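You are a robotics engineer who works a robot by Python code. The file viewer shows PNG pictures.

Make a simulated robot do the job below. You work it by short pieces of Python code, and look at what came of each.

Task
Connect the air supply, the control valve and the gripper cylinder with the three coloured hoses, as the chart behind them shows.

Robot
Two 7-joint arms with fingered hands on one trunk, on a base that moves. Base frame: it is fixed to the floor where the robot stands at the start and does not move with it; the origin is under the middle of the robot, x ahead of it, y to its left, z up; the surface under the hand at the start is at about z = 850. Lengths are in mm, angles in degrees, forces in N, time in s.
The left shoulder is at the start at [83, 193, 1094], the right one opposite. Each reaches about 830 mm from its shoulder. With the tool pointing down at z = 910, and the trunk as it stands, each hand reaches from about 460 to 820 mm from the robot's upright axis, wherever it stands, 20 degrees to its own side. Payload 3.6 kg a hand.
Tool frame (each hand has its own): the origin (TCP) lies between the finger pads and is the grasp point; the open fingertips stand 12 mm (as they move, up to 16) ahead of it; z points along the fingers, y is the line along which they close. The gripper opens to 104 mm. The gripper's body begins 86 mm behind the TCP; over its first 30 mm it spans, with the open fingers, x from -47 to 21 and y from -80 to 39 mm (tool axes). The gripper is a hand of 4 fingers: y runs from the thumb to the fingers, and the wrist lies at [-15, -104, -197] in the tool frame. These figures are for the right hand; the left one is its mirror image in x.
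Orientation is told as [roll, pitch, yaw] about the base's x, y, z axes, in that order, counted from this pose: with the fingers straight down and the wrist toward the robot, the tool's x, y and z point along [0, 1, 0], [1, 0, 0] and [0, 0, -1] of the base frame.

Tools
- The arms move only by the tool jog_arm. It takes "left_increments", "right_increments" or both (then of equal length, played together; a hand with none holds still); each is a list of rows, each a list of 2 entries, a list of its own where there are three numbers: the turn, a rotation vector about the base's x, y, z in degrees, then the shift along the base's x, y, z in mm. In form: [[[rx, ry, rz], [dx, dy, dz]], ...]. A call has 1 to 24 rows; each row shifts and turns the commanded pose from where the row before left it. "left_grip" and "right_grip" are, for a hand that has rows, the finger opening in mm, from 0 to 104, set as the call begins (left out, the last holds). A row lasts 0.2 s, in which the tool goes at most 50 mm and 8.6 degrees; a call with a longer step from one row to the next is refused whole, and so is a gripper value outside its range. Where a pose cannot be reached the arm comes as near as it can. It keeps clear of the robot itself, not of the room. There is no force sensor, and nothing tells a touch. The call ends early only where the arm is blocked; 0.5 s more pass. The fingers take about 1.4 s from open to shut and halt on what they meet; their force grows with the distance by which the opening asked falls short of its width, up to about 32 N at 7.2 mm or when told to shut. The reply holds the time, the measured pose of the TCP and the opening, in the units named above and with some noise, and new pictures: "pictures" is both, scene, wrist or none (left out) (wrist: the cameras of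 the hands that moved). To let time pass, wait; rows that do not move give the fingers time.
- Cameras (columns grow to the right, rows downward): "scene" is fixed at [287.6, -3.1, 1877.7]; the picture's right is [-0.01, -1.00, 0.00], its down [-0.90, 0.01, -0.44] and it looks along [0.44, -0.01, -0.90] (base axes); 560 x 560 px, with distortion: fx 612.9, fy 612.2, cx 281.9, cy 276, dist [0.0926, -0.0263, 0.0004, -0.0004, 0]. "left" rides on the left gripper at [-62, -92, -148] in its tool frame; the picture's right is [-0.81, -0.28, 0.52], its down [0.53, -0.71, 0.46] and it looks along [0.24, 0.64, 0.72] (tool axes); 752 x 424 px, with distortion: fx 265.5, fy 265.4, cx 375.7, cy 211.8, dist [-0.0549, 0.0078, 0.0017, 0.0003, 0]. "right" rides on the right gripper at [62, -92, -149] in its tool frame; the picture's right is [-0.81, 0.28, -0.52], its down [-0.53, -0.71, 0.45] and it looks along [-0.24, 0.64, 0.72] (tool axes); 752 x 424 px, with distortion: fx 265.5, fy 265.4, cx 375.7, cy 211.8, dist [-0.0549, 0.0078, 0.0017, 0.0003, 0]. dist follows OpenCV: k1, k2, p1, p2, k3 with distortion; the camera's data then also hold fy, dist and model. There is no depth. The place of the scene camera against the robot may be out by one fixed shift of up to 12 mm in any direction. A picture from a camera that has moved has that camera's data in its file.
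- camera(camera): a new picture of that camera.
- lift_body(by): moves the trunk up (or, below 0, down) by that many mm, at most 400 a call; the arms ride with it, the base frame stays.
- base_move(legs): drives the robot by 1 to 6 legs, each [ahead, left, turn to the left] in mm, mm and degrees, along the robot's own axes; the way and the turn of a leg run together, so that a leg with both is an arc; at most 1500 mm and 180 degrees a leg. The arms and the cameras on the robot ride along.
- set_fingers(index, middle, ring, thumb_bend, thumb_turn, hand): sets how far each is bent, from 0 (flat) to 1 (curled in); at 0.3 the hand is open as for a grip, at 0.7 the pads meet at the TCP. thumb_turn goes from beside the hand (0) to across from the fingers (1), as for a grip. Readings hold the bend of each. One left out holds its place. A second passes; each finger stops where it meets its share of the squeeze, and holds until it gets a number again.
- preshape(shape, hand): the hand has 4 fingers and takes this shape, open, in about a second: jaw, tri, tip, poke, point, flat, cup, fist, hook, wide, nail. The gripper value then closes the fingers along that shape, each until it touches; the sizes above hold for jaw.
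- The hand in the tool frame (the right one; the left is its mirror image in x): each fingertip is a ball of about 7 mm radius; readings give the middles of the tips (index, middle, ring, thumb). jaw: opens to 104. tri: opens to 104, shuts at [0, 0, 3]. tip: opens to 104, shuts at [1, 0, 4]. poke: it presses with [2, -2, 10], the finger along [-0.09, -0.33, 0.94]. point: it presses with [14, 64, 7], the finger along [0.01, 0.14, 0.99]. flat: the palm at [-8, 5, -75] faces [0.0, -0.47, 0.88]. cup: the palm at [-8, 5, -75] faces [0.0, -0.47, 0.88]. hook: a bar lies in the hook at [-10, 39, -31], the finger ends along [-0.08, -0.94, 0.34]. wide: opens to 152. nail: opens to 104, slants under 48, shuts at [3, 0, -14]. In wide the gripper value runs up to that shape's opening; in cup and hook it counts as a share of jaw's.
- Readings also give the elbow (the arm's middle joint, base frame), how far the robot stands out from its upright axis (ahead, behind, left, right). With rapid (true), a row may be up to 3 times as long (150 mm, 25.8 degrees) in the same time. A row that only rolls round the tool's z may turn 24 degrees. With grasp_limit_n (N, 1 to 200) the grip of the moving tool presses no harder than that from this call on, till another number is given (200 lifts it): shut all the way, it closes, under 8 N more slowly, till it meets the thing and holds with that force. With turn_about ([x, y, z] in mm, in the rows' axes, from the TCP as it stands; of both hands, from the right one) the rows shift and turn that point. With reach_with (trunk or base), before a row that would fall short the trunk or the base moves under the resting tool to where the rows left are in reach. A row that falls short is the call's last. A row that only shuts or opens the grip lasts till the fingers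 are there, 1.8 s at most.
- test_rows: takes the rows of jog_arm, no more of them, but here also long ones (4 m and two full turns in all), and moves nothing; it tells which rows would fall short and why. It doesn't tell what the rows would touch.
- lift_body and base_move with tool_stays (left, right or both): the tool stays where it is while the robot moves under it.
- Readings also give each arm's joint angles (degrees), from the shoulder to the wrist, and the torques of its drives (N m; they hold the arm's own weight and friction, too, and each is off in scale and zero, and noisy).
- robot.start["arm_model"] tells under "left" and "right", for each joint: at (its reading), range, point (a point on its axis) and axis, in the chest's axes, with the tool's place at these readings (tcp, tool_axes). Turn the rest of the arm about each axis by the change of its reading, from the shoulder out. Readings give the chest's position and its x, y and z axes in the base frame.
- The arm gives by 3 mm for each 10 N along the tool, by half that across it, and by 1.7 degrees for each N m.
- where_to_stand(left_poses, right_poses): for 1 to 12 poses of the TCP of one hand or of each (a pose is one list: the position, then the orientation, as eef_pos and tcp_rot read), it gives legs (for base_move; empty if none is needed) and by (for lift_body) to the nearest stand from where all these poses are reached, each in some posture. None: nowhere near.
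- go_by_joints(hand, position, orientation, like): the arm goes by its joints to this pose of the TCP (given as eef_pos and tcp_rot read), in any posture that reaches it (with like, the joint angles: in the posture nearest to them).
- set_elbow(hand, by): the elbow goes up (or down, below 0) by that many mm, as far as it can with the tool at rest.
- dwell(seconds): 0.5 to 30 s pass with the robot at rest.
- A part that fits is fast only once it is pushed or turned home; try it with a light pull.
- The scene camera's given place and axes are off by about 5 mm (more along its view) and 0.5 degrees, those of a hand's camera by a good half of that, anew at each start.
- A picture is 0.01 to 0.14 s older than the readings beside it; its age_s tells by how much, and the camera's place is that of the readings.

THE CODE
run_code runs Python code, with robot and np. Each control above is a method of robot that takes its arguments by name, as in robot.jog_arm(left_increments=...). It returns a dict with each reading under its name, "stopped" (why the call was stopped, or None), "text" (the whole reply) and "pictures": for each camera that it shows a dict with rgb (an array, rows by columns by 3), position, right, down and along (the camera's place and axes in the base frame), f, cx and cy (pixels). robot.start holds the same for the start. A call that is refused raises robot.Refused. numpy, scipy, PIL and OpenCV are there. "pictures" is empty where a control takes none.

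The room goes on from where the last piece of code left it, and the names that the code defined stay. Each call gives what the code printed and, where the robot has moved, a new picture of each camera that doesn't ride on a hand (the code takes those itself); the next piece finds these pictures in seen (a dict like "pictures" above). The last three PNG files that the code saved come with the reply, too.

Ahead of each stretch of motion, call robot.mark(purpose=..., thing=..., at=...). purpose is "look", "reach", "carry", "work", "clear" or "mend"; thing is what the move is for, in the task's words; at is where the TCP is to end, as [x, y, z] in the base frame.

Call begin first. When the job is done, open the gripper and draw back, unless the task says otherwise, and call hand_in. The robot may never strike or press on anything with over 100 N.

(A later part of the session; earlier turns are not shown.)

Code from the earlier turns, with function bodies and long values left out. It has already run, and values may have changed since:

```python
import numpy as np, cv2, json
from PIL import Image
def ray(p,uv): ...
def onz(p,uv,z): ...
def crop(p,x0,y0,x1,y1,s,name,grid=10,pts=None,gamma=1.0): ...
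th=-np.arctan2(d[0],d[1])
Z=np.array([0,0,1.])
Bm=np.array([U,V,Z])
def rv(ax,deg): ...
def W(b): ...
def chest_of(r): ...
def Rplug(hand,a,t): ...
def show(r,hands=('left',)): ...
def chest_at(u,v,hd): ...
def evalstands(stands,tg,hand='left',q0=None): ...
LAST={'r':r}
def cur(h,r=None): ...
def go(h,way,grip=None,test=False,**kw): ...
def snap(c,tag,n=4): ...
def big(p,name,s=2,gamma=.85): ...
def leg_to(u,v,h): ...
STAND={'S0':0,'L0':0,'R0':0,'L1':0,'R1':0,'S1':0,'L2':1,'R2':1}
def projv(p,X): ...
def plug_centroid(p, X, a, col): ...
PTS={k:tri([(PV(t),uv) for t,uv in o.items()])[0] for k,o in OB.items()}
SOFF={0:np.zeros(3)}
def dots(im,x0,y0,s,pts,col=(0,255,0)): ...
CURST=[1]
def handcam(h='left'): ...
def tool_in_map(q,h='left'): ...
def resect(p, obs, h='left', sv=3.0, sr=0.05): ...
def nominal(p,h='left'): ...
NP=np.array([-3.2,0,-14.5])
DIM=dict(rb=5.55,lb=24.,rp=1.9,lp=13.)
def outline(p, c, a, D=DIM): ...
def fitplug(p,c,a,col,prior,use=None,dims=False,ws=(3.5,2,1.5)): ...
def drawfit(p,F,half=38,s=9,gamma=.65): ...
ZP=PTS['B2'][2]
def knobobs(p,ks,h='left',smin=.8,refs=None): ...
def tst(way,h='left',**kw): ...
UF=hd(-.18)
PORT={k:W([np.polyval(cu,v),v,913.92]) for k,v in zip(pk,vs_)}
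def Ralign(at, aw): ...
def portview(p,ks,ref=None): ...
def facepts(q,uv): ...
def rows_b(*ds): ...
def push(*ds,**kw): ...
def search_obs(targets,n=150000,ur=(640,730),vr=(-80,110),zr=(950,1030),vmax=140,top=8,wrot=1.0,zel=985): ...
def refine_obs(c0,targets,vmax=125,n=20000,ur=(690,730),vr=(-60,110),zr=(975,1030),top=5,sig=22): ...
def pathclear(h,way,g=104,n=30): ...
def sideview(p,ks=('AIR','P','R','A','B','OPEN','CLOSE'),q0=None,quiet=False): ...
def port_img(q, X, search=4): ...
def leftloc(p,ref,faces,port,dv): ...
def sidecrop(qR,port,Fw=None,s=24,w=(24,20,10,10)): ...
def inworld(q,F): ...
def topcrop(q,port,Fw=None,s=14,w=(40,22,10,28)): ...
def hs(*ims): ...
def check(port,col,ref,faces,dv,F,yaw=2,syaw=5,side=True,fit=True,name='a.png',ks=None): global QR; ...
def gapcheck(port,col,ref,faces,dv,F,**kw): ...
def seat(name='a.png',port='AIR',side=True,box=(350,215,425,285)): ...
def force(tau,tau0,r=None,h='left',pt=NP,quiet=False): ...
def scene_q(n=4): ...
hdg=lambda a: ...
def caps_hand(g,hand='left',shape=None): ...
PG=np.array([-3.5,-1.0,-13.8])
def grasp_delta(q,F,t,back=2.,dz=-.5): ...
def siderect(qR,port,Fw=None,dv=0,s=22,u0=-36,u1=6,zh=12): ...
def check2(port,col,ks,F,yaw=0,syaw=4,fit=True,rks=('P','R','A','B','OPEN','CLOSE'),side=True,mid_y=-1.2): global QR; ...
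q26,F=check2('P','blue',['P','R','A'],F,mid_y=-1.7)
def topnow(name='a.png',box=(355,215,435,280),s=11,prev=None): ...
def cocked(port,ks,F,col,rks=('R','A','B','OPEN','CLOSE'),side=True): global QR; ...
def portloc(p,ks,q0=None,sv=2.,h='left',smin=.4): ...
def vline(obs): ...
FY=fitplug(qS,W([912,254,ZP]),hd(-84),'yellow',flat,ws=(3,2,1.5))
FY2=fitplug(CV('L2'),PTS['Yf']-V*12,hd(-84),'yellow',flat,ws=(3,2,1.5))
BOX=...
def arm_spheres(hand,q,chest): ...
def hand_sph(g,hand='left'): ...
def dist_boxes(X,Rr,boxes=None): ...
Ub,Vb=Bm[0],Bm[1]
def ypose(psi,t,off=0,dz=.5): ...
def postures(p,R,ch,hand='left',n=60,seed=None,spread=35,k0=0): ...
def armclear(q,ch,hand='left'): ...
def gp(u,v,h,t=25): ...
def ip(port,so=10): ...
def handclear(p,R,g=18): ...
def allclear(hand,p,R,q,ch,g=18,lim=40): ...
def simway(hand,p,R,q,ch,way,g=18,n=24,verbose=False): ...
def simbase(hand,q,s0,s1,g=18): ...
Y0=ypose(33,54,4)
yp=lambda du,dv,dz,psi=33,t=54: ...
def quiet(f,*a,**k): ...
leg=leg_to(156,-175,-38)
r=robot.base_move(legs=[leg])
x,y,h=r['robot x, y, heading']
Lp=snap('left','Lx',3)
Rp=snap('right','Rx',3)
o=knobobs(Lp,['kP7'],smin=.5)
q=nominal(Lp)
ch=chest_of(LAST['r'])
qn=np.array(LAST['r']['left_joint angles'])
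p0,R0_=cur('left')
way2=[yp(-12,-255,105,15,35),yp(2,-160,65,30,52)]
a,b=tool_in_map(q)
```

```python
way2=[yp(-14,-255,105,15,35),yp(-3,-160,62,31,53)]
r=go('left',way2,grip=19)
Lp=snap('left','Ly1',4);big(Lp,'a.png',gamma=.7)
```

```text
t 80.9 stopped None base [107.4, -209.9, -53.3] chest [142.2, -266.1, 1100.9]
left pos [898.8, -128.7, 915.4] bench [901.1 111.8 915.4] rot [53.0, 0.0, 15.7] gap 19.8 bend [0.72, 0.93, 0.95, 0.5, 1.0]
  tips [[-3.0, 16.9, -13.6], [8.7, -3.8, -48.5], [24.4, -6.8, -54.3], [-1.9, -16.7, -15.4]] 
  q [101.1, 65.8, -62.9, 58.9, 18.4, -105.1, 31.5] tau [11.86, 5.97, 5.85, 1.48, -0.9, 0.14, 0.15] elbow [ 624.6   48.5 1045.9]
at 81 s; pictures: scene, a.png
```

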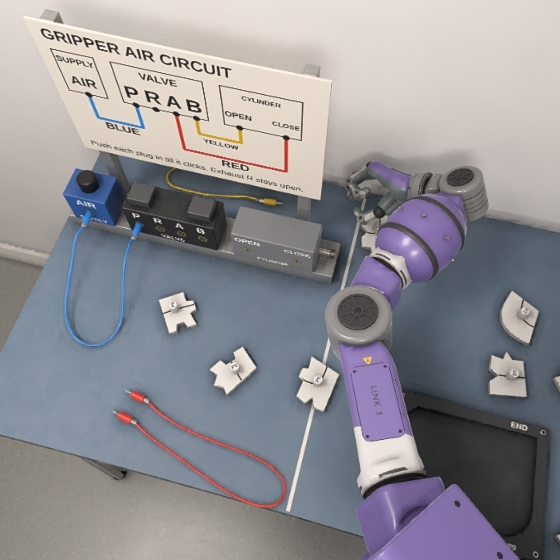

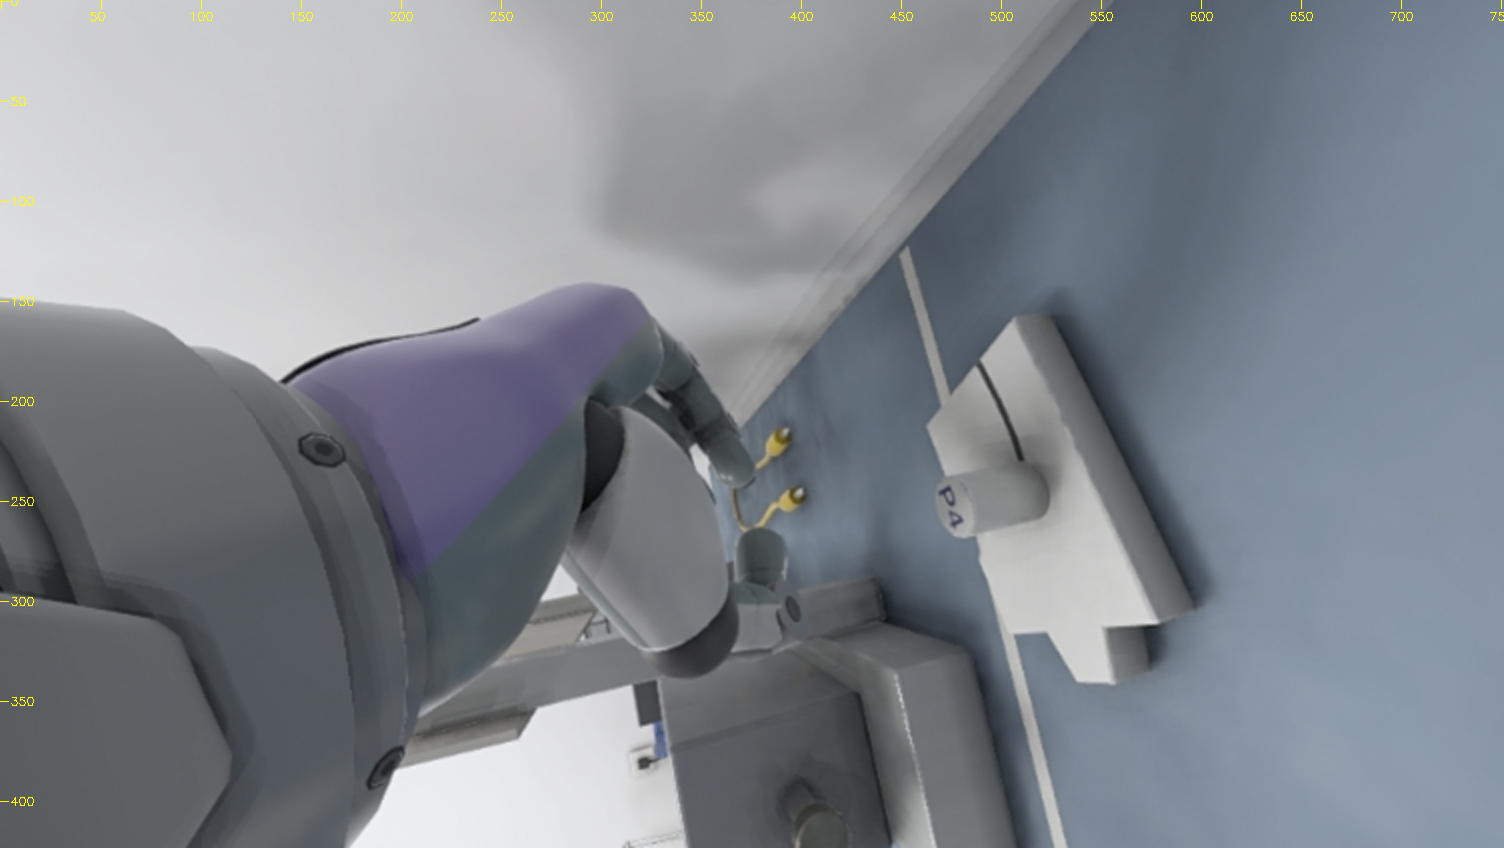

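```python
def boxedges(k):
    lo,hi=np.array(BOX[k][0],float),np.array(BOX[k][1],float);E=[]
    for ax in range(3):
        o=[i for i in range(3) if i!=ax]
        for a in(lo,hi):
            for b in(lo,hi):
                s=np.arange(lo[ax],hi[ax],3.);P_=np.zeros((len(s),3));P_[:,ax]=s;P_[:,o[0]]=a[o[0]];P_[:,o[1]]=b[o[1]];E.append(P_)
    return np.concatenate(E)@Bm
def overlay(q,box,s,name,ks=('post','rail'),extra=(),gamma=.7):
    im=crop(q,*box,s,None,10 if s>3 else 50,gamma=gamma)
    for X in [boxedges(k) for k in ks]+list(extra):
        X=np.atleast_2d(X);X=X[((X-q['position'])@q['along'])>20];dots(im,box[0],box[1],s,projv(q,X))
    if name:Image.fromarray(im).save(name)
    return im
q=nominal(Lp);wl=np.array([[985,v,851.5] for v in range(0,600,10)])@Bm
o=knobobs(Lp,['kP4'],smin=.3);print(o,projv(q,PTS['kP4']))
ol=[outline(q,Fq['c'],Fq['a'],DIM)[0] for Fq in(FY,FY2)]
im=overlay(q,(320,180,500,360),6,None,extra=[wl,PTS['kP4']]);
for x in ol:dots(im,320,180,6,x[::3],(255,0,0))
Image.fromarray(im).save('a.png');print(Bm@q['position'])
```

```text
[('kP4', array([477.6, 255.9]))] [477.  251.8]
[901.6 -66.9 956.3]
at 81 s; pictures: a.png
```

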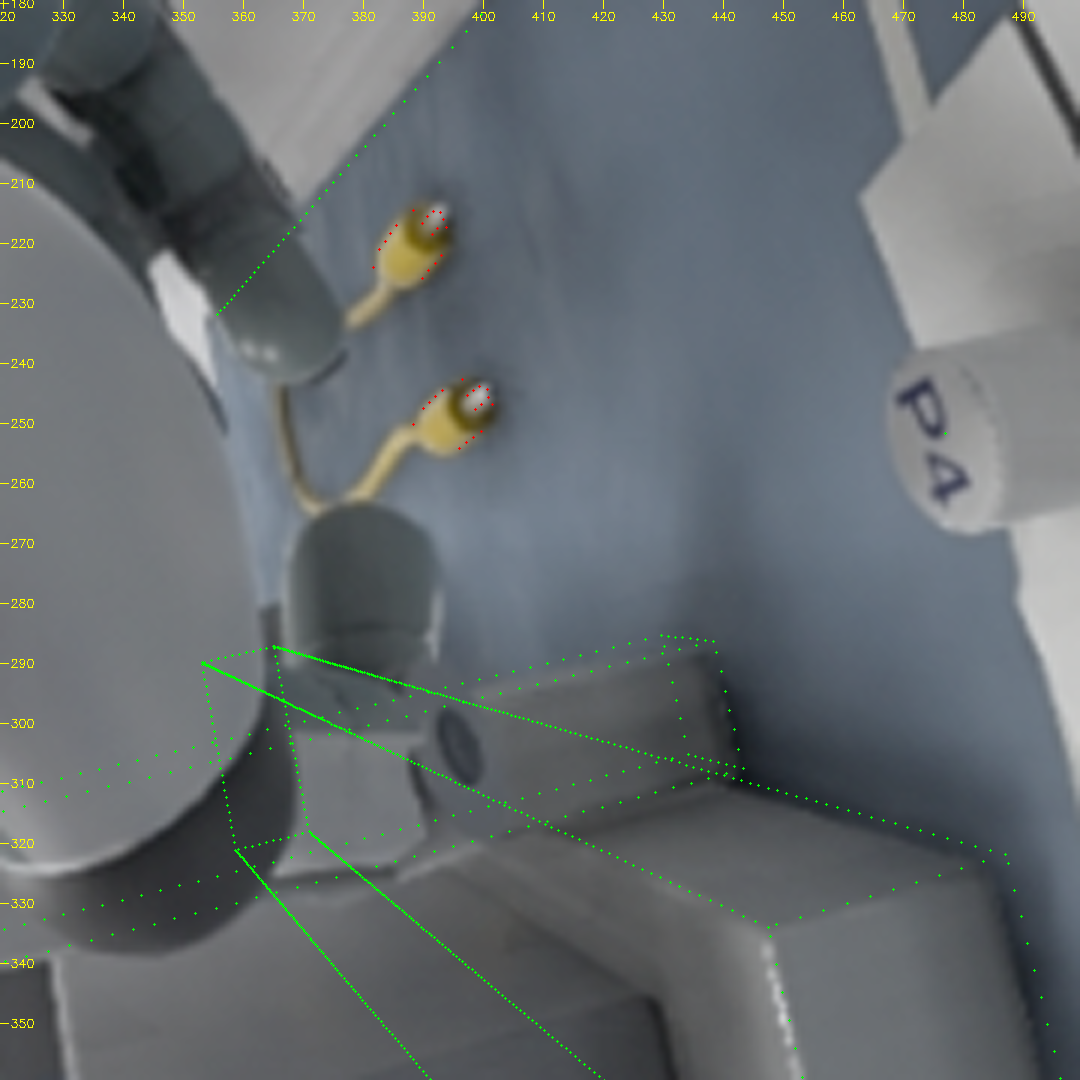

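```python
ob=o+[(Fq['c']-12*Fq['a'],plug_centroid(q,Fq['c']-12*Fq['a'],Fq['a'],'yellow')[0]) for Fq in(FY,FY2)]
q=resect(Lp,ob,sv=3,sr=.1);print(q['err'],Bm@q['vo'][:3])
a,b=tool_in_map(q);p0,R0_=cur('left');off=a-p0;print('tool in map',Bm@a,'offset',Bm@off)
ch=chest_of(LAST['r']);qn=np.array(LAST['r']['left_joint angles'])
way3=[yp(2,-75,40,33,54),yp(1,-25,24,33,54)]
simway('left',a,R0_,qn,(ch[0]+off,ch[1]),way3+[yp(0,-16,2),Y0],n=12,verbose=True)
print(tst([(p-off,R) for p,R in way3+[yp(0,-16,2),Y0]],vmax=25))
```

```text
[[ 0.  -0.2]
 [ 0.3  0.1]
 [-0.4  0.3]] [ 2.3  1.8 -1.7]
tool in map [901.3 113.9 912.3] offset [ 0.2  2.2 -3.1]
   [903.0, 128.0, 909.0] [101.0, 67.0, -64.0, 58.0, 19.0, -103.0, 32.0] {'wall': 21}
   [904.0, 143.0, 906.0] [101.0, 68.0, -65.0, 56.0, 20.0, -101.0, 31.0] {'wall': 19}
   [905.0, 157.0, 902.0] [101.0, 68.0, -66.0, 54.0, 21.0, -99.0, 31.0] {'wall': 17}
   [907.0, 172.0, 899.0] [101.0, 68.0, -67.0, 52.0, 21.0, -97.0, 31.0] {'wall': 15}
   [908.0, 186.0, 895.0] [101.0, 68.0, -68.0, 49.0, 21.0, -94.0, 30.0] {'wall': 14, 'post': 18}
   [909.0, 201.0, 892.0] [101.0, 68.0, -68.0, 46.0, 22.0, -92.0, 30.0] {'wall': 12, 'post': 10}
   [909.0, 215.0, 887.0] [101.0, 69.0, -68.0, 44.0, 22.0, -89.0, 29.0] {'wall': 13, 'post': 8}
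   [908.0, 229.0, 883.0] [100.0, 69.0, -68.0, 42.0, 23.0, -87.0, 29.0] {'wall': 13, 'post': 8, 'knob': 25}
   [908.0, 243.0, 878.0] [100.0, 69.0, -69.0, 39.0, 23.0, -84.0, 28.0] {'wall': 13, 'post': 12, 'knob': 20}
   [907.0, 252.0, 867.0] [98.0, 69.0, -69.0, 37.0, 24.0, -82.0, 29.0] {'wall': 14, 'post': 11, 'knob': 11, 'table': 17}
   [907.0, 258.0, 855.0] [97.0, 68.0, -69.0, 34.0, 24.0, -79.0, 29.0] {'wall': 14, 'post': 11, 'piece': 17, 'knob': 2, 'table': 4, 'arm-cyl': 24, 'arm-rod': 21}
   [907.0, 273.0, 853.0] [97.0, 67.0, -69.0, 29.0, 24.0, -76.0, 27.0] {'wall': 14, 'post': 13, 'piece': 16, 'knob': 13, 'table': 2, 'arm-chart': 19, 'arm-cyl': 16, 'arm-rod': 17}
margin 12 q [97.0, 67.0, -69.0, 29.0, 24.0, -76.0, 27.0] {'wall': 12, 'post': 8, 'rail': 28, 'knob': 2, 'table': 2, 'arm-chart': 19, 'piece': 16, 'arm-cyl': 16, 'arm-rod': 17, 'arm-post': 38}
(9, 'every row is in reach')
at 81 s; pictures: scene
```

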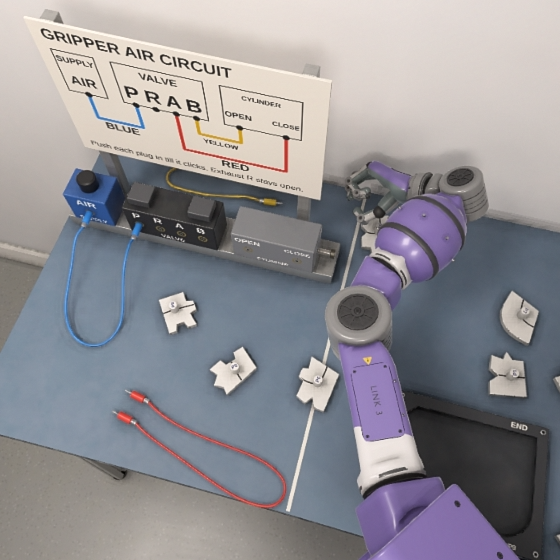

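```python
way3=[yp(2,-75,40,34,53),yp(1,-25,24,35,52)];Y0=ypose(35,52,4)
simway('left',a,R0_,qn,(ch[0]+off,ch[1]),way3+[yp(0,-14,2,35,52),Y0],n=14)
r=go('left',[(p-off,R) for p,R in way3],vmax=25)
Lp=snap('left','Ly2',4);q=nominal(Lp);q['position']=q['position']+W([2.3,1.8,-1.7])
ol=[outline(q,Fq['c'],Fq['a'],DIM)[0] for Fq in(FY,FY2)]
im=overlay(q,(320,160,500,340),6,None,ks=('post',),extra=[wl])
for x in ol:dots(im,320,160,6,x[::3],(255,0,0))
Image.fromarray(im).save('a.png');big(Lp,'b.png',gamma=.7)
```

```text
margin 11 q [100.0, 65.0, -69.0, 25.0, 25.0, -75.0, 27.0] {'wall': 12, 'rail': 29, 'post': 8, 'knob': 11, 'table': 2, 'arm-chart': 18, 'arm-cyl': 19, 'piece': 21, 'arm-rod': 21, 'arm-post': 38}
t 82.8 stopped None base [107.4, -210.0, -53.3] chest [142.6, -265.9, 1101.8]
left pos [942.5, -0.2, 879.1] bench [909.5 247.2 879.1] rot [52.2, 0.0, 19.9] gap 19.8 bend [0.72, 0.93, 0.95, 0.5, 1.0]
  tips [[-3.0, 16.9, -13.6], [8.7, -3.8, -48.5], [24.4, -6.8, -54.3], [-1.9, -16.7, -15.4]] 
  q [99.8, 66.4, -63.9, 32.2, 20.3, -82.2, 26.7] tau [10.29, 7.79, 3.58, 1.42, -0.8, 0.06, 0.16] elbow [ 622.5   49.3 1043. ]
at 83 s; pictures: scene, a.png, b.png
```

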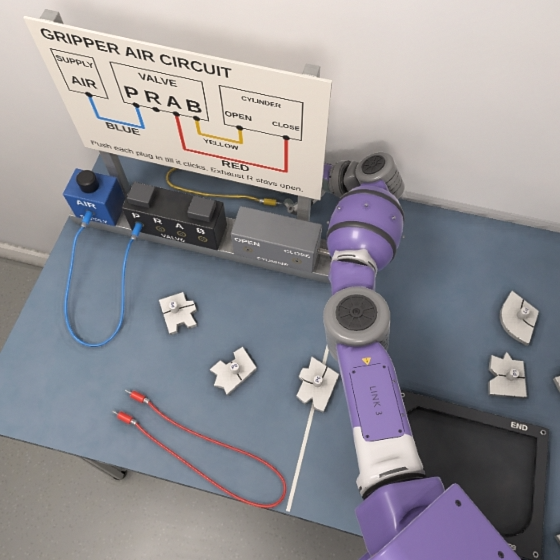

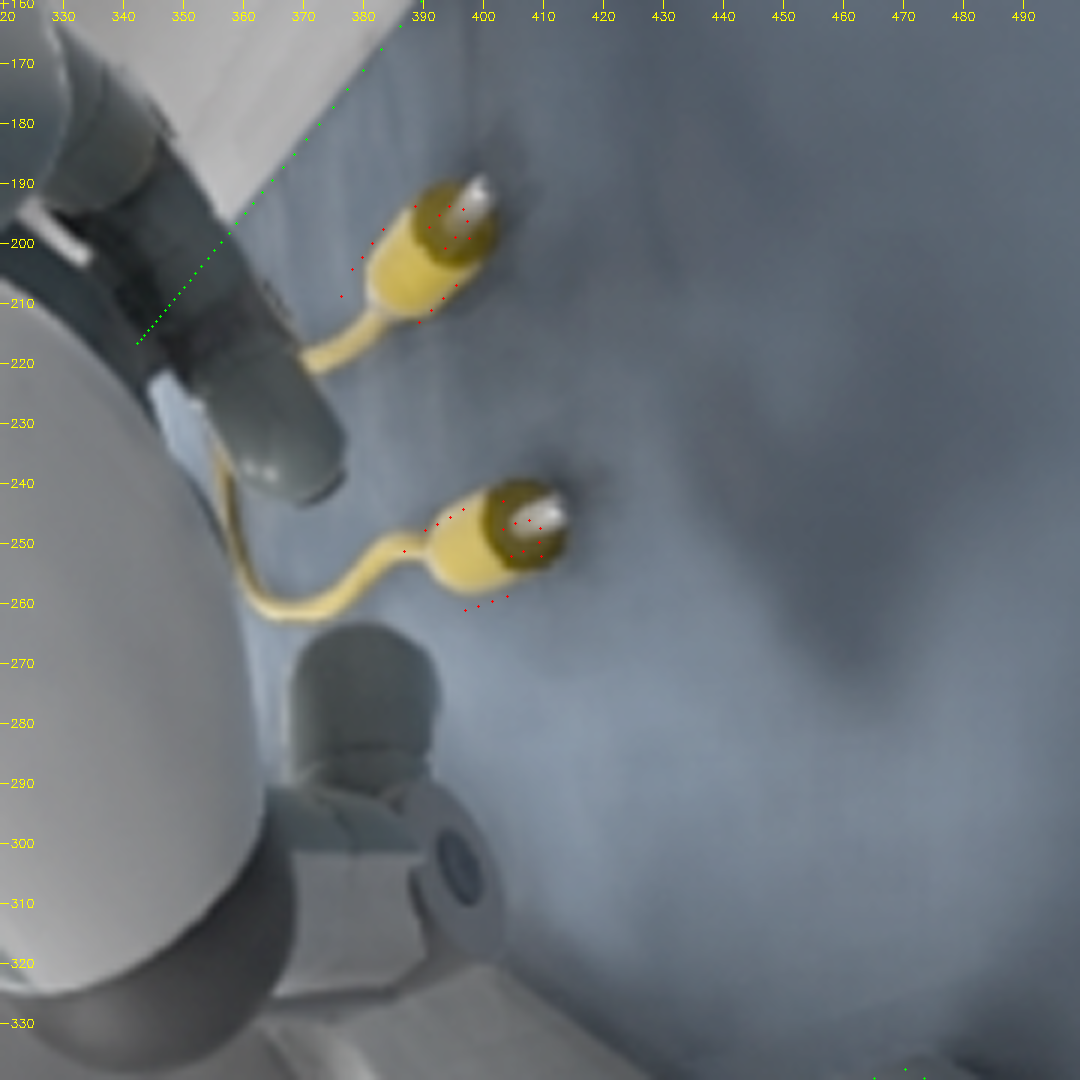

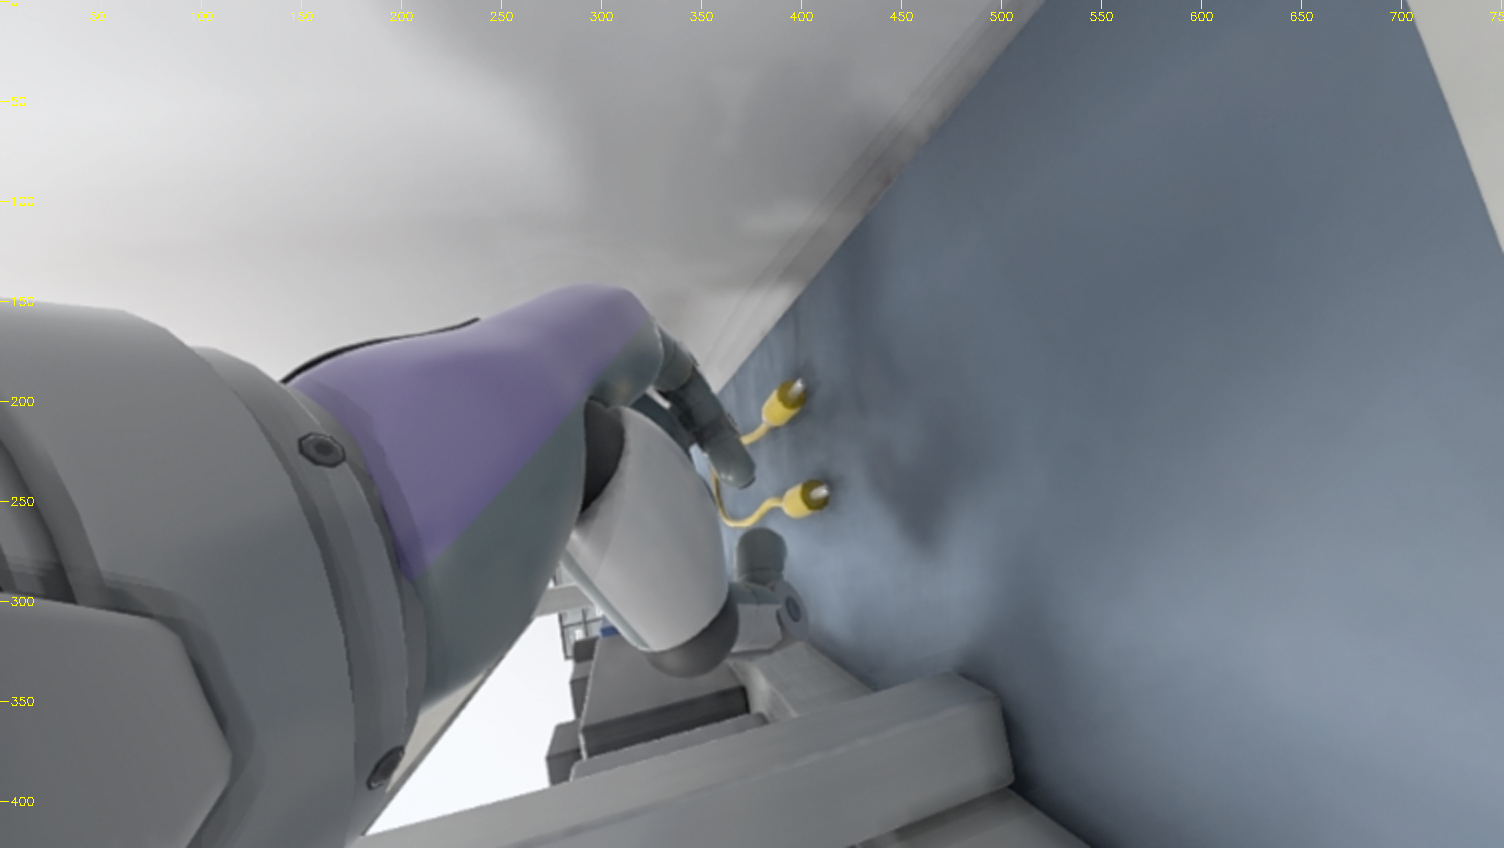

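```python
ob=[(Fq['c']-12*Fq['a'],plug_centroid(q,Fq['c']-12*Fq['a'],Fq['a'],'yellow')[0]) for Fq in(FY,FY2)]
q=resect(Lp,ob,sv=3,sr=.1);print(q['err'],Bm@q['vo'][:3],q['sd'])
a,b=tool_in_map(q);p0,R0_=cur('left');off=a-p0;print('tool in map',Bm@a,'offset',Bm@off)
A=overlay(q,(440,310,540,410),6,None,ks=('post',),gamma=.55)
fl=lambda c,a:[(c[2]-ZP)/.2,a[2]/.005]
G1=fitplug(q,FY['c'],FY['a'],'yellow',fl);G2=fitplug(q,FY2['c'],FY2['a'],'yellow',fl)
for G in(G1,G2):print(Bm@(G['c']-12*G['a']),hdg(G['a']),G['rms'],G['n'])
Image.fromarray(hs(A,drawfit(q,G1,25,12),drawfit(q,G2,25,12))).save('a.png')
```

```text
[[ 0.1 -0.1]
 [-0.1  0.1]] [-0.   2.5  2.1] [0.5 1.  0.5]
tool in map [906.4 248.1 878.8] offset [-3.1  0.9 -0.3]
[912.6 267.3 856.6] -83.74113847299124 0.1266646694164225 52
[950.9 272.3 857.1] -84.4182044826636 0.1835193122809063 52
at 83 s; pictures: a.png
```

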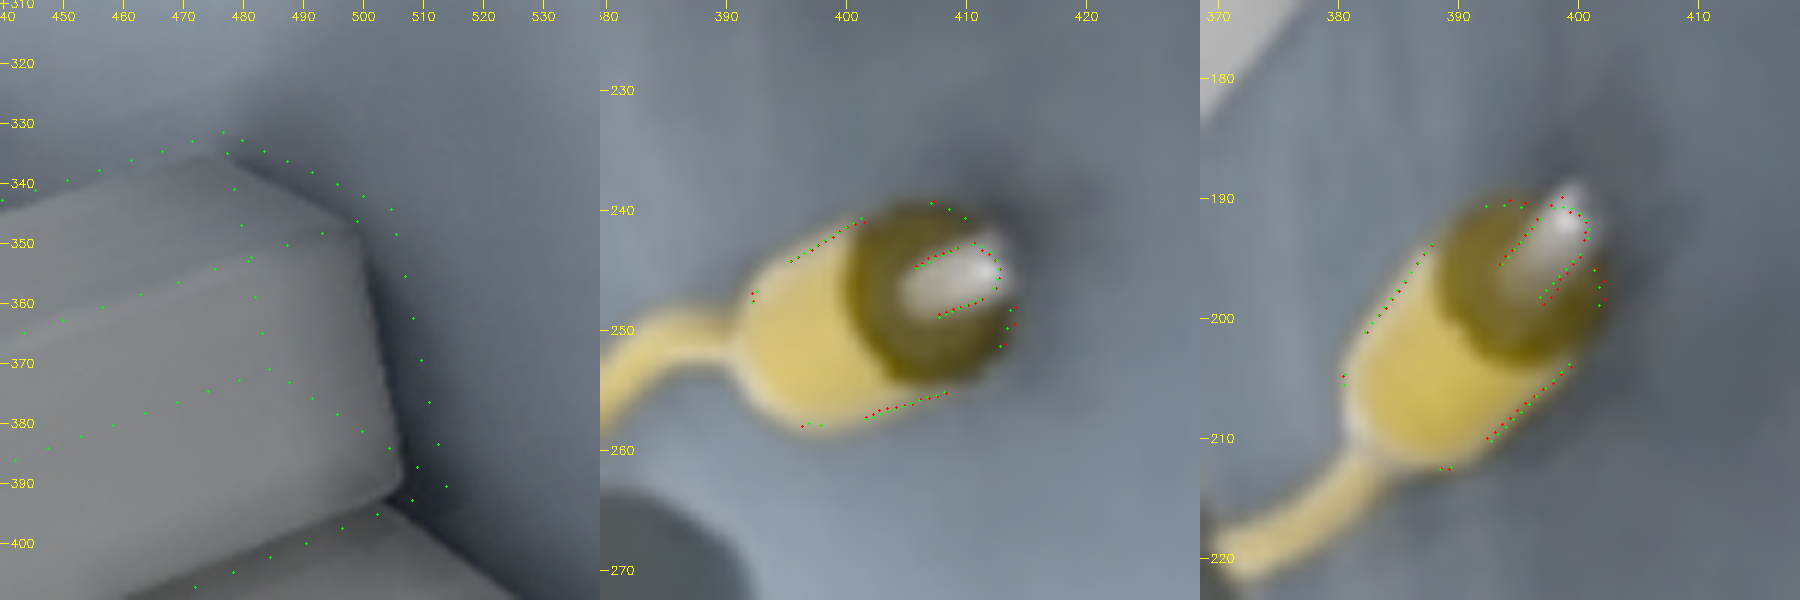

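```python
R=Y0[1];mid=W([912.7,266.3,ZP]);tgt=mid+3*FY['a']+Z*.5-R@PG
way4=[(tgt+17*FY['a']+Z*10-off,R),(tgt+12*FY['a']+Z*2-off,R),(tgt-off,R)]
tau0=np.array(LAST['r']['left_joint torques'])
r=go('left',way4,vmax=12)
Lp=snap('left','Ly3',4);crop(Lp,320,180,440,300,9,'a.png',gamma=.7)
hc=dict(handcam(),rgb=Lp['rgb']);print(projv(hc,PG),projv(hc,NP));force(r['left_joint torques'],tau0);print(Bm@(tgt-off))
```

```text
t 84.2 stopped None base [107.4, -209.9, -53.3] chest [142.6, -265.8, 1101.8]
left pos [948.4, 24.9, 852.6] bench [908.6 273.  852.6] rot [51.8, -0.1, 19.8] gap 19.8 bend [0.72, 0.93, 0.95, 0.5, 1.0]
  tips [[-3.0, 16.9, -13.6], [8.7, -3.8, -48.5], [24.4, -6.8, -54.3], [-1.9, -16.7, -15.4]] 
  q [99.7, 61.6, -63.5, 17.6, 19.7, -71.4, 25.1] tau [11.05, 7.3, 1.97, 0.75, -0.8, 0.22, 0.12] elbow [ 630.6   29.4 1036.4]
[376.7 255.1] [375.4 253.7]
hand pushes with (u,v,z) N [ 0.6  0.9 -0.4] +- [0.5 0.9 0.9] res [ 1.6 -1.5 -4.5 -1.5  0.6  0.5 -1. ]
[909.5 273.7 852.5]
at 84 s; pictures: scene, a.png
```

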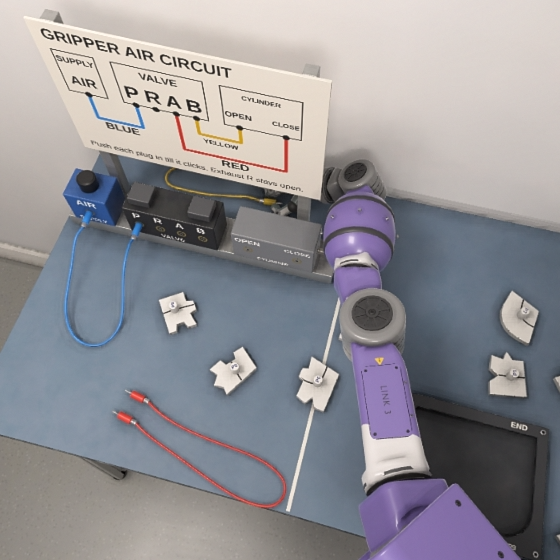

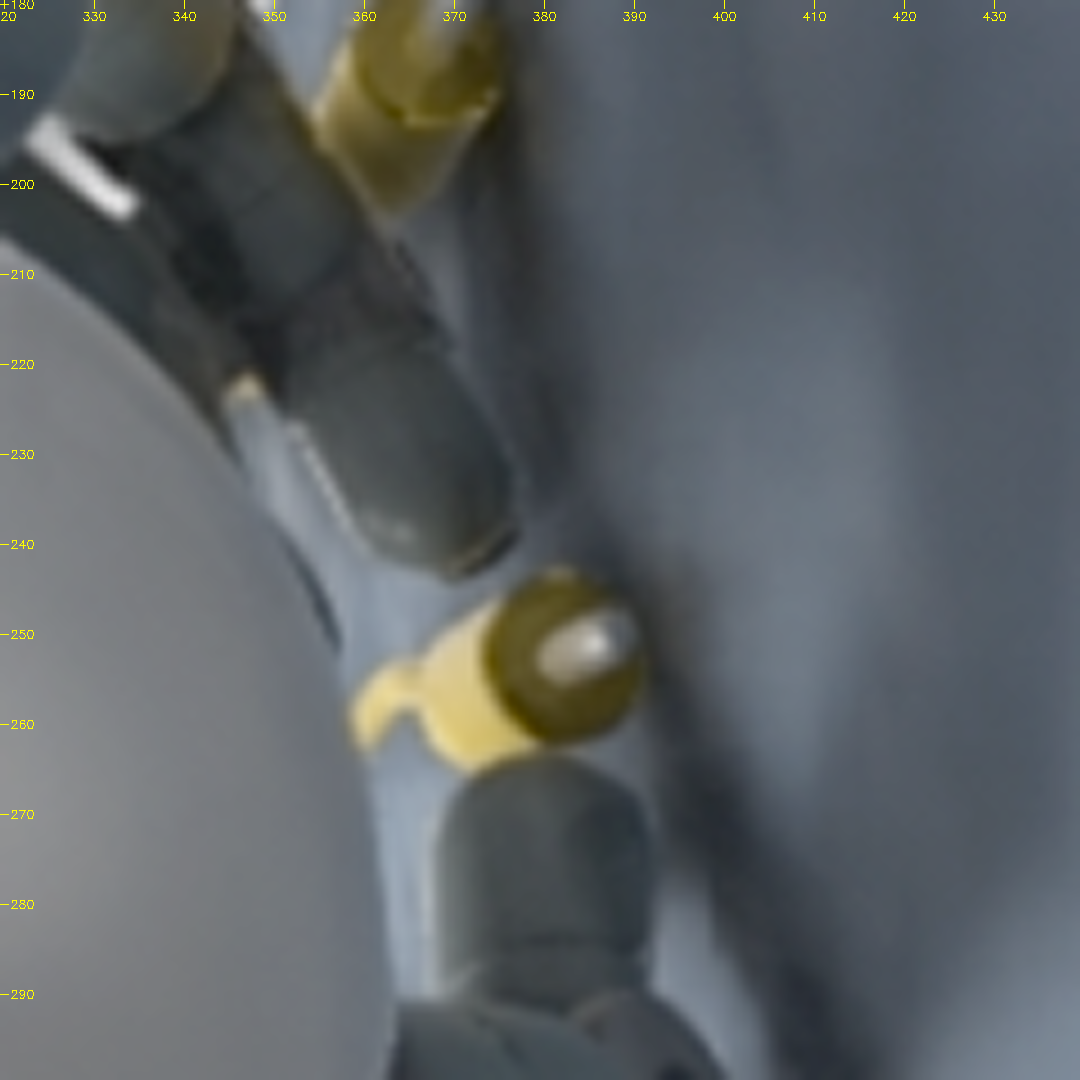

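```python
q=nominal(Lp);q['position']=q['position']+W([0,2.5,1.5]);a,b=tool_in_map(q)
c0=onz(q,(381.8,252.5),ZP);print('front on plane',Bm@c0,'dist',np.linalg.norm(c0-q['position']))
c0=ray(q,(381.8,252.5));c0=c0[0]+c0[1]*164
G=fitplug(q,c0,FY['a'],'yellow',lambda c,a:[(c[2]-ZP)/2,a[2]/.005])
print(Bm@G['c'],hdg(G['a']),'dist',np.linalg.norm(G['c']-q['position']),G['rms'],G['n'])
for nm,t in zip(('index','thumb'),np.array(LAST['r']['left_fingertips'])[[0,3]]):
    d=a+b@t-(G['c']-11.75*G['a']);print(nm,'along',d@G['a'],'side',d@np.cross(Z,G['a']),'up',d[2])
Image.fromarray(drawfit(q,G,25,16)).save('a.png')
```

```text
front on plane [915.  253.9 857.5] dist 162.20649733387145
[914.6 265.4 854.1] -83.80824071863604 dist 174.19779497054247 0.15917922249330324 45
index along 4.403512160655343 side 14.237848066974056 up 4.739804417323171
thumb along 21.236499061214094 side -14.858356199533445 up 6.625617812076143
at 84 s; pictures: a.png
```

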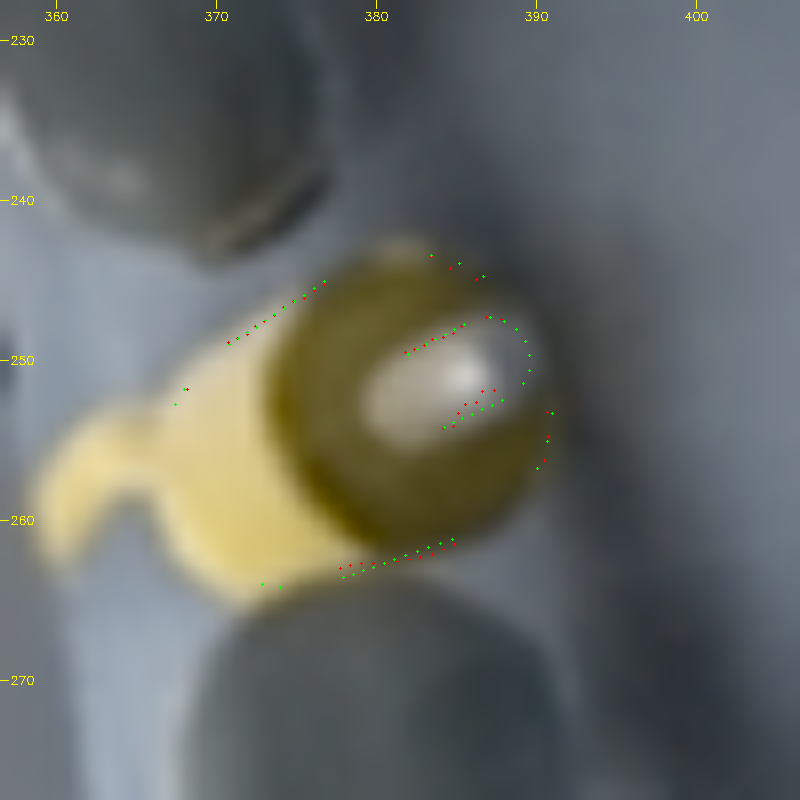

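```python
print(robot.test_rows(left_increments=rows_b((-.3,2.5,0)))['text'][:100])
r=push((-.3,2.5,0),(0,0,0),(0,0,0),(0,0,0),left_grip=0,grasp_limit_n=5)
Lp=snap('left','Ly4',4);crop(Lp,320,180,440,300,9,'a.png',gamma=.7)
```

```text
every row is in reach
left fingertips at the last pose, as now bent (base frame): [[970.0, 21.0, 859
t 85.6 stopped None base [107.4, -209.9, -53.3] chest [142.5, -265.7, 1101.8]
left pos [949.4, 27.1, 852.8] bench [909.  275.4 852.8] rot [51.9, -0.1, 19.8] gap 9.6 bend [0.74, 0.96, 0.98, 0.5, 1.0]
  tips [[-3.1, 10.9, -14.1], [8.7, -4.7, -51.5], [25.1, -5.8, -60.2], [-1.7, -12.5, -16.1]] 
  q [99.9, 61.5, -63.5, 16.9, 19.6, -70.9, 24.7] tau [10.87, 7.44, 2.21, 0.86, -0.73, 0.11, 0.09] elbow [ 628.5   28.3 1032.1]
  asked [-0.3, 2.5, 0.0] went [0.39, 2.39, 0.2]
at 86 s; pictures: scene, a.png
```

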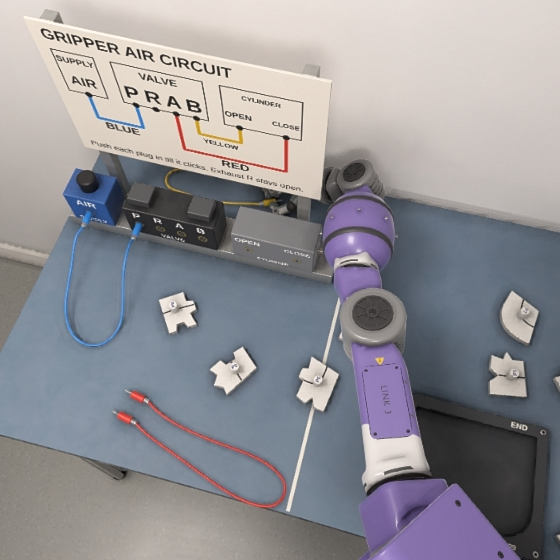

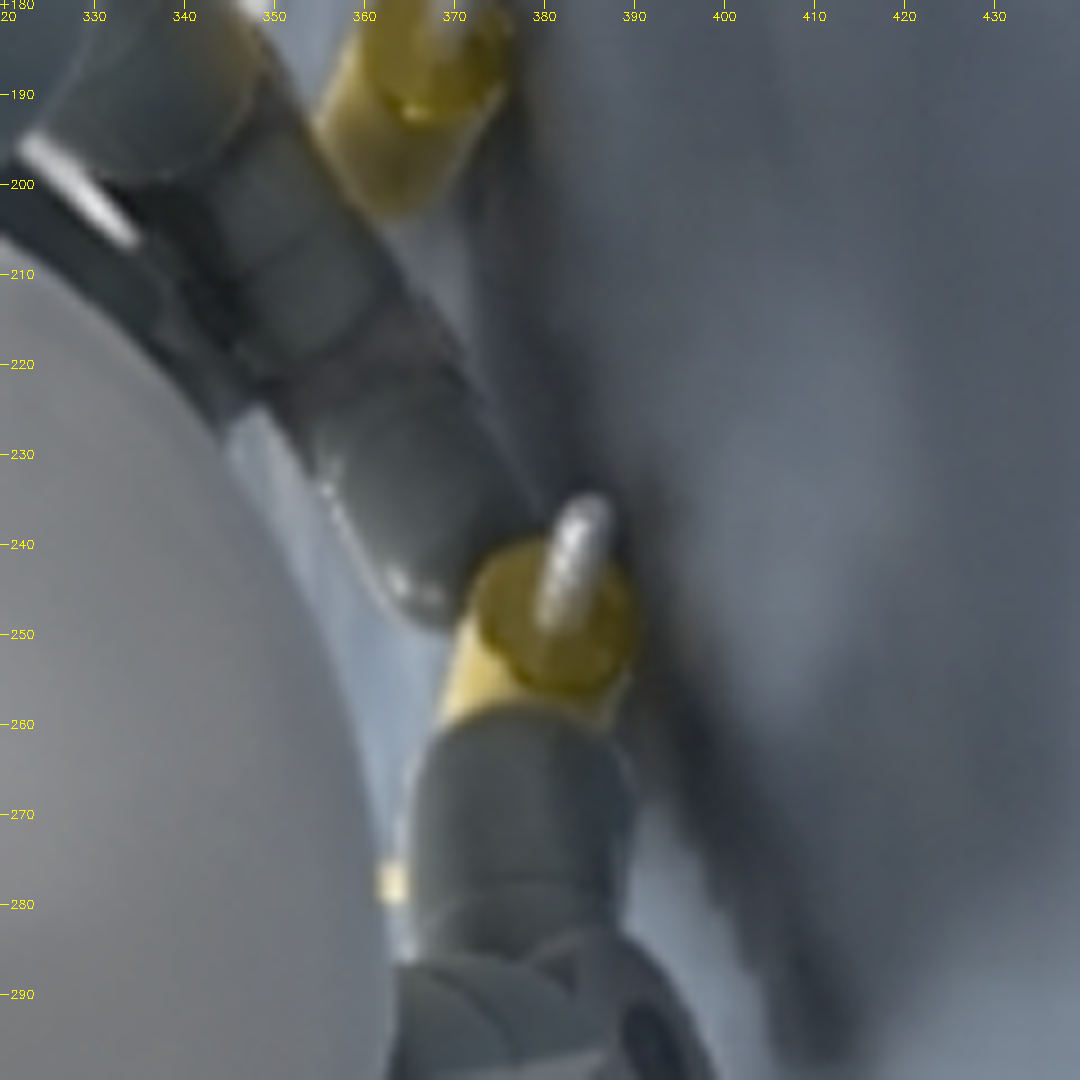

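```python
print(F['c'],F['a'],np.degrees(np.arctan2(F['a'][2],-F['a'][0])))
def nbclear(port,nb,roll,g=11,so=0,Fh=None):
    Fh=Fh or F;R=rv(UF,roll)@Ralign(Fh['a'],UF);p=PORT[port]-UF*so-R@Fh['c'];Ph,Rh=caps_hand(g)
    # denser spheres
    Ph=np.concatenate([np.linspace(Ph[i],Ph[i+3],10) for i in range(0,len(Ph),4)]);Rh=np.repeat(Rh[::4],10)
    X=Ph@R.T+p-PORT[nb];s=-(X@UF);rad=np.linalg.norm(X+s[:,None]*UF,axis=1)
    d=np.minimum(np.hypot(np.maximum(rad-6,0),np.maximum(s-23.5,0)),np.hypot(np.maximum(rad-3.7,0),np.maximum(s-80,0)))-Rh
    return round(float(d.min()),1),p,R
ch1=chest_at(200,-140,-10)
for port,nb in(('A','B'),('B','A')):
    for roll in(-25,-20,-15,-10,0,10,15,20):
        c,p,R=nbclear(port,nb,roll);c2=nbclear(port,nb,roll,g=20)[0]
        m,qs,_=evalstands([(200,-140,-10),(230,-86,0),(170,-160,-25)],{'x':(p,R)},q0=qn)
        print(port,'next to',nb,'roll',roll,'thumb side up' if (R[:,1]@Z)<-.01 else '','clear',c,c2,'wrist',np.round(Bm@(p+R@[15,-104,-197])).tolist(),np.round(m.ravel()).tolist(),handclear(p,R,11))
```

```text
[-18.2  -2.3  -8.4] [-1.  -0.   0.3] 16.671057211709662
A next to B roll -25 thumb side up clear 7.1 6.7 wrist [690.0, 367.0, 1114.0] [32.0, 19.0, 40.0] {'valve': 6, 'rail': 24}
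A next to B roll -20 thumb side up clear 4.2 3.5 wrist [690.0, 350.0, 1111.0] [32.0, 18.0, 39.0] {'valve': 6, 'rail': 25}
A next to B roll -15 thumb side up clear 1.3 0.3 wrist [690.0, 333.0, 1107.0] [31.0, 17.0, 38.0] {'valve': 6, 'rail': 26}
A next to B roll -10 thumb side up clear -1.5 -3.0 wrist [690.0, 316.0, 1101.0] [30.0, 16.0, 38.0] {'valve': 6, 'rail': 28}
A next to B roll 0  clear -6.6 -9.4 wrist [690.0, 285.0, 1085.0] [27.0, 12.0, 38.0] {'valve': 6, 'rail': 29}
A next to B roll 10  clear -9.8 -11.0 wrist [690.0, 257.0, 1064.0] [22.0, 8.0, 39.0] {'valve': 6, 'rail': 27}
A next to B roll 15  clear -11.0 -11.0 wrist [690.0, 244.0, 1052.0] [20.0, 6.0, 38.0] {'valve': 6, 'rail': 25}
A next to B roll 20  clear -11.0 -11.0 wrist [690.0, 233.0, 1039.0] [18.0, 4.0, 35.0] {'valve': 6, 'rail': 23}
B next to A roll -25 thumb side up clear -8.5 -8.5 wrist [690.0, 327.0, 1114.0] [30.0, 18.0, 37.0] {'cyl': 24, 'valve': 6, 'rail': 24}
B next to A roll -20 thumb side up clear -8.5 -8.5 wrist [690.0, 310.0, 1111.0] [29.0, 16.0, 37.0] {'cyl': 23, 'valve': 6, 'rail': 25}
B next to A roll -15 thumb side up clear -8.0 -8.5 wrist [690.0, 293.0, 1107.0] [27.0, 14.0, 37.0] {'cyl': 22, 'valve': 6, 'rail': 26}
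B next to A roll -10 thumb side up clear -5.5 -8.5 wrist [690.0, 276.0, 1101.0] [25.0, 12.0, 37.0] {'cyl': 19, 'valve': 6, 'rail': 28}
B next to A roll 0  clear -1.1 -4.0 wrist [690.0, 245.0, 1085.0] [20.0, 8.0, 38.0] {'cyl': 15, 'valve': 6, 'rail': 29}
B next to A roll 10  clear 4.0 2.1 wrist [689.0, 217.0, 1064.0] [15.0, 4.0, 34.0] {'cyl': 12, 'valve': 6, 'rail': 27}
B next to A roll 15  clear 6.6 5.2 wrist [689.0, 204.0, 1052.0] [13.0, 2.0, 31.0] {'cyl': 11, 'valve': 6, 'rail': 25}
B next to A roll 20  clear 9.4 8.2 wrist [689.0, 193.0, 1039.0] [10.0, 0.0, 28.0] {'cyl': 11, 'valve': 6, 'rail': 23}
at 86 s; pictures: none, as the robot has not moved
```

```python
ch=chest_of(LAST['r']);qn=np.array(LAST['r']['left_joint angles']);p0,R0_=cur('left');off=W([-3,1,-.3])
def rp(u,v,z,psi,t):
    R=rv(Z,psi)@Rplug('left',-Vb,-t);return W([u,v,z])-R@PG,R
print(Bm@(p0+off+R0_@PG))
for v,psi in[(-90,20),(-90,5),(-70,10),(-90,-5)]:
    way=[(p0+off+W([0,-5,12]),R0_),yp(1,-25,26,35,52),yp(2,-75,42,34,53),yp(-3,-160,64,29,52),rp(912,v+50,905,psi+4,52),rp(912,v,875,psi,52),rp(912,v-3,ZP+1,psi,52)]
    p,R,q_=simway('left',p0+off,R0_,qn,(ch[0]+off,ch[1]),way,g=10,n=24)
    g_=gp(912,v-3,psi-90)
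    simway('left',p,R,q_,(ch[0]+off,ch[1]),[(p+Z*15,R),(g_[0]+Z*25,g_[1]),g_],g=22,n=10)
```

```text
[912.6 265.2 858.3]
margin 8 q [117.0, 45.0, -101.0, 53.0, 41.0, -102.0, 50.0] {'wall': 12, 'post': 12, 'chart': 37, 'rail': 32, 'piece': 35, 'knob': 23, 'table': 3, 'arm-chart': 21, 'arm-cyl': 28, 'arm-rod': 32}
margin 14 q [110.0, 87.0, -90.0, 94.0, 54.0, -45.0, 91.0] {'wall': 22, 'table': 0}
margin 11 q [113.0, 54.0, -93.0, 72.0, 31.0, -99.0, 45.0] {'wall': 12, 'post': 12, 'chart': 37, 'rail': 32, 'piece': 35, 'knob': 22, 'table': 3, 'arm-chart': 21, 'arm-cyl': 28, 'arm-rod': 32}
margin 17 q [102.0, 88.0, -81.0, 87.0, 74.0, -35.0, 61.0] {'wall': 25, 'table': 0}
margin 11 q [113.0, 55.0, -93.0, 69.0, 32.0, -100.0, 46.0] {'wall': 12, 'post': 12, 'chart': 37, 'rail': 32, 'piece': 35, 'knob': 21, 'table': 3, 'arm-chart': 21, 'arm-cyl': 28, 'arm-rod': 31}
margin 16 q [103.0, 90.0, -84.0, 89.0, 69.0, -36.0, 68.0] {'wall': 24, 'table': 0, 'piece': 33, 'knob': 36}
margin 12 q [108.0, 60.0, -87.0, 82.0, 25.0, -94.0, 41.0] {'wall': 12, 'post': 12, 'chart': 37, 'rail': 32, 'piece': 36, 'knob': 22, 'table': 3, 'arm-chart': 22, 'arm-cyl': 29, 'arm-rod': 32}
margin 22 q [96.0, 87.0, -75.0, 81.0, 93.0, -34.0, 34.0] {'wall': 26, 'table': 0}
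at 86 s; pictures: none, as the robot has not moved
```

```python
psi=8;v=-90
way=[(p0+off+W([0,-5,12]),R0_),yp(1,-25,26,35,52),yp(2,-75,42,34,53),yp(-3,-160,64,29,52),rp(912,v+60,908,psi+5,52),rp(912,v+5,875,psi,52)]
way=[(p-off,R) for p,R in way];print(tst(way,vmax=26))
robot.mark(purpose='carry',thing='yellow hose, out from behind the chart',at=[float(x) for x in rp(912,v-3,ZP+1,psi,52)[0]])
r=go('left',way,vmax=26,grasp_limit_n=9)
Lp=snap('left','Ly5',4);big(Lp,'a.png',gamma=.7)
```

```text
(16, 'every row is in reach')
t 89.9 stopped None base [107.4, -209.9, -53.3] chest [142.6, -265.7, 1102.0]
left pos [863.2, -309.2, 869.0] bench [914.1 -71.7 869. ] rot [51.9, 0.0, -7.4] gap 6.8 bend [0.75, 0.99, 1.0, 0.5, 1.0]
  tips [[-4.8, 9.4, -14.1], [8.9, -3.5, -56.1], [25.3, -4.7, -63.5], [-2.8, -12.7, -15.9]] 
  q [99.8, 53.2, -67.9, 71.1, 17.3, -104.7, 35.6] tau [14.66, 5.31, 6.47, 1.33, -0.9, 0.06, 0.04] elbow [ 636.7  -15.5 1019.2]
at 90 s; pictures: scene, a.png
```

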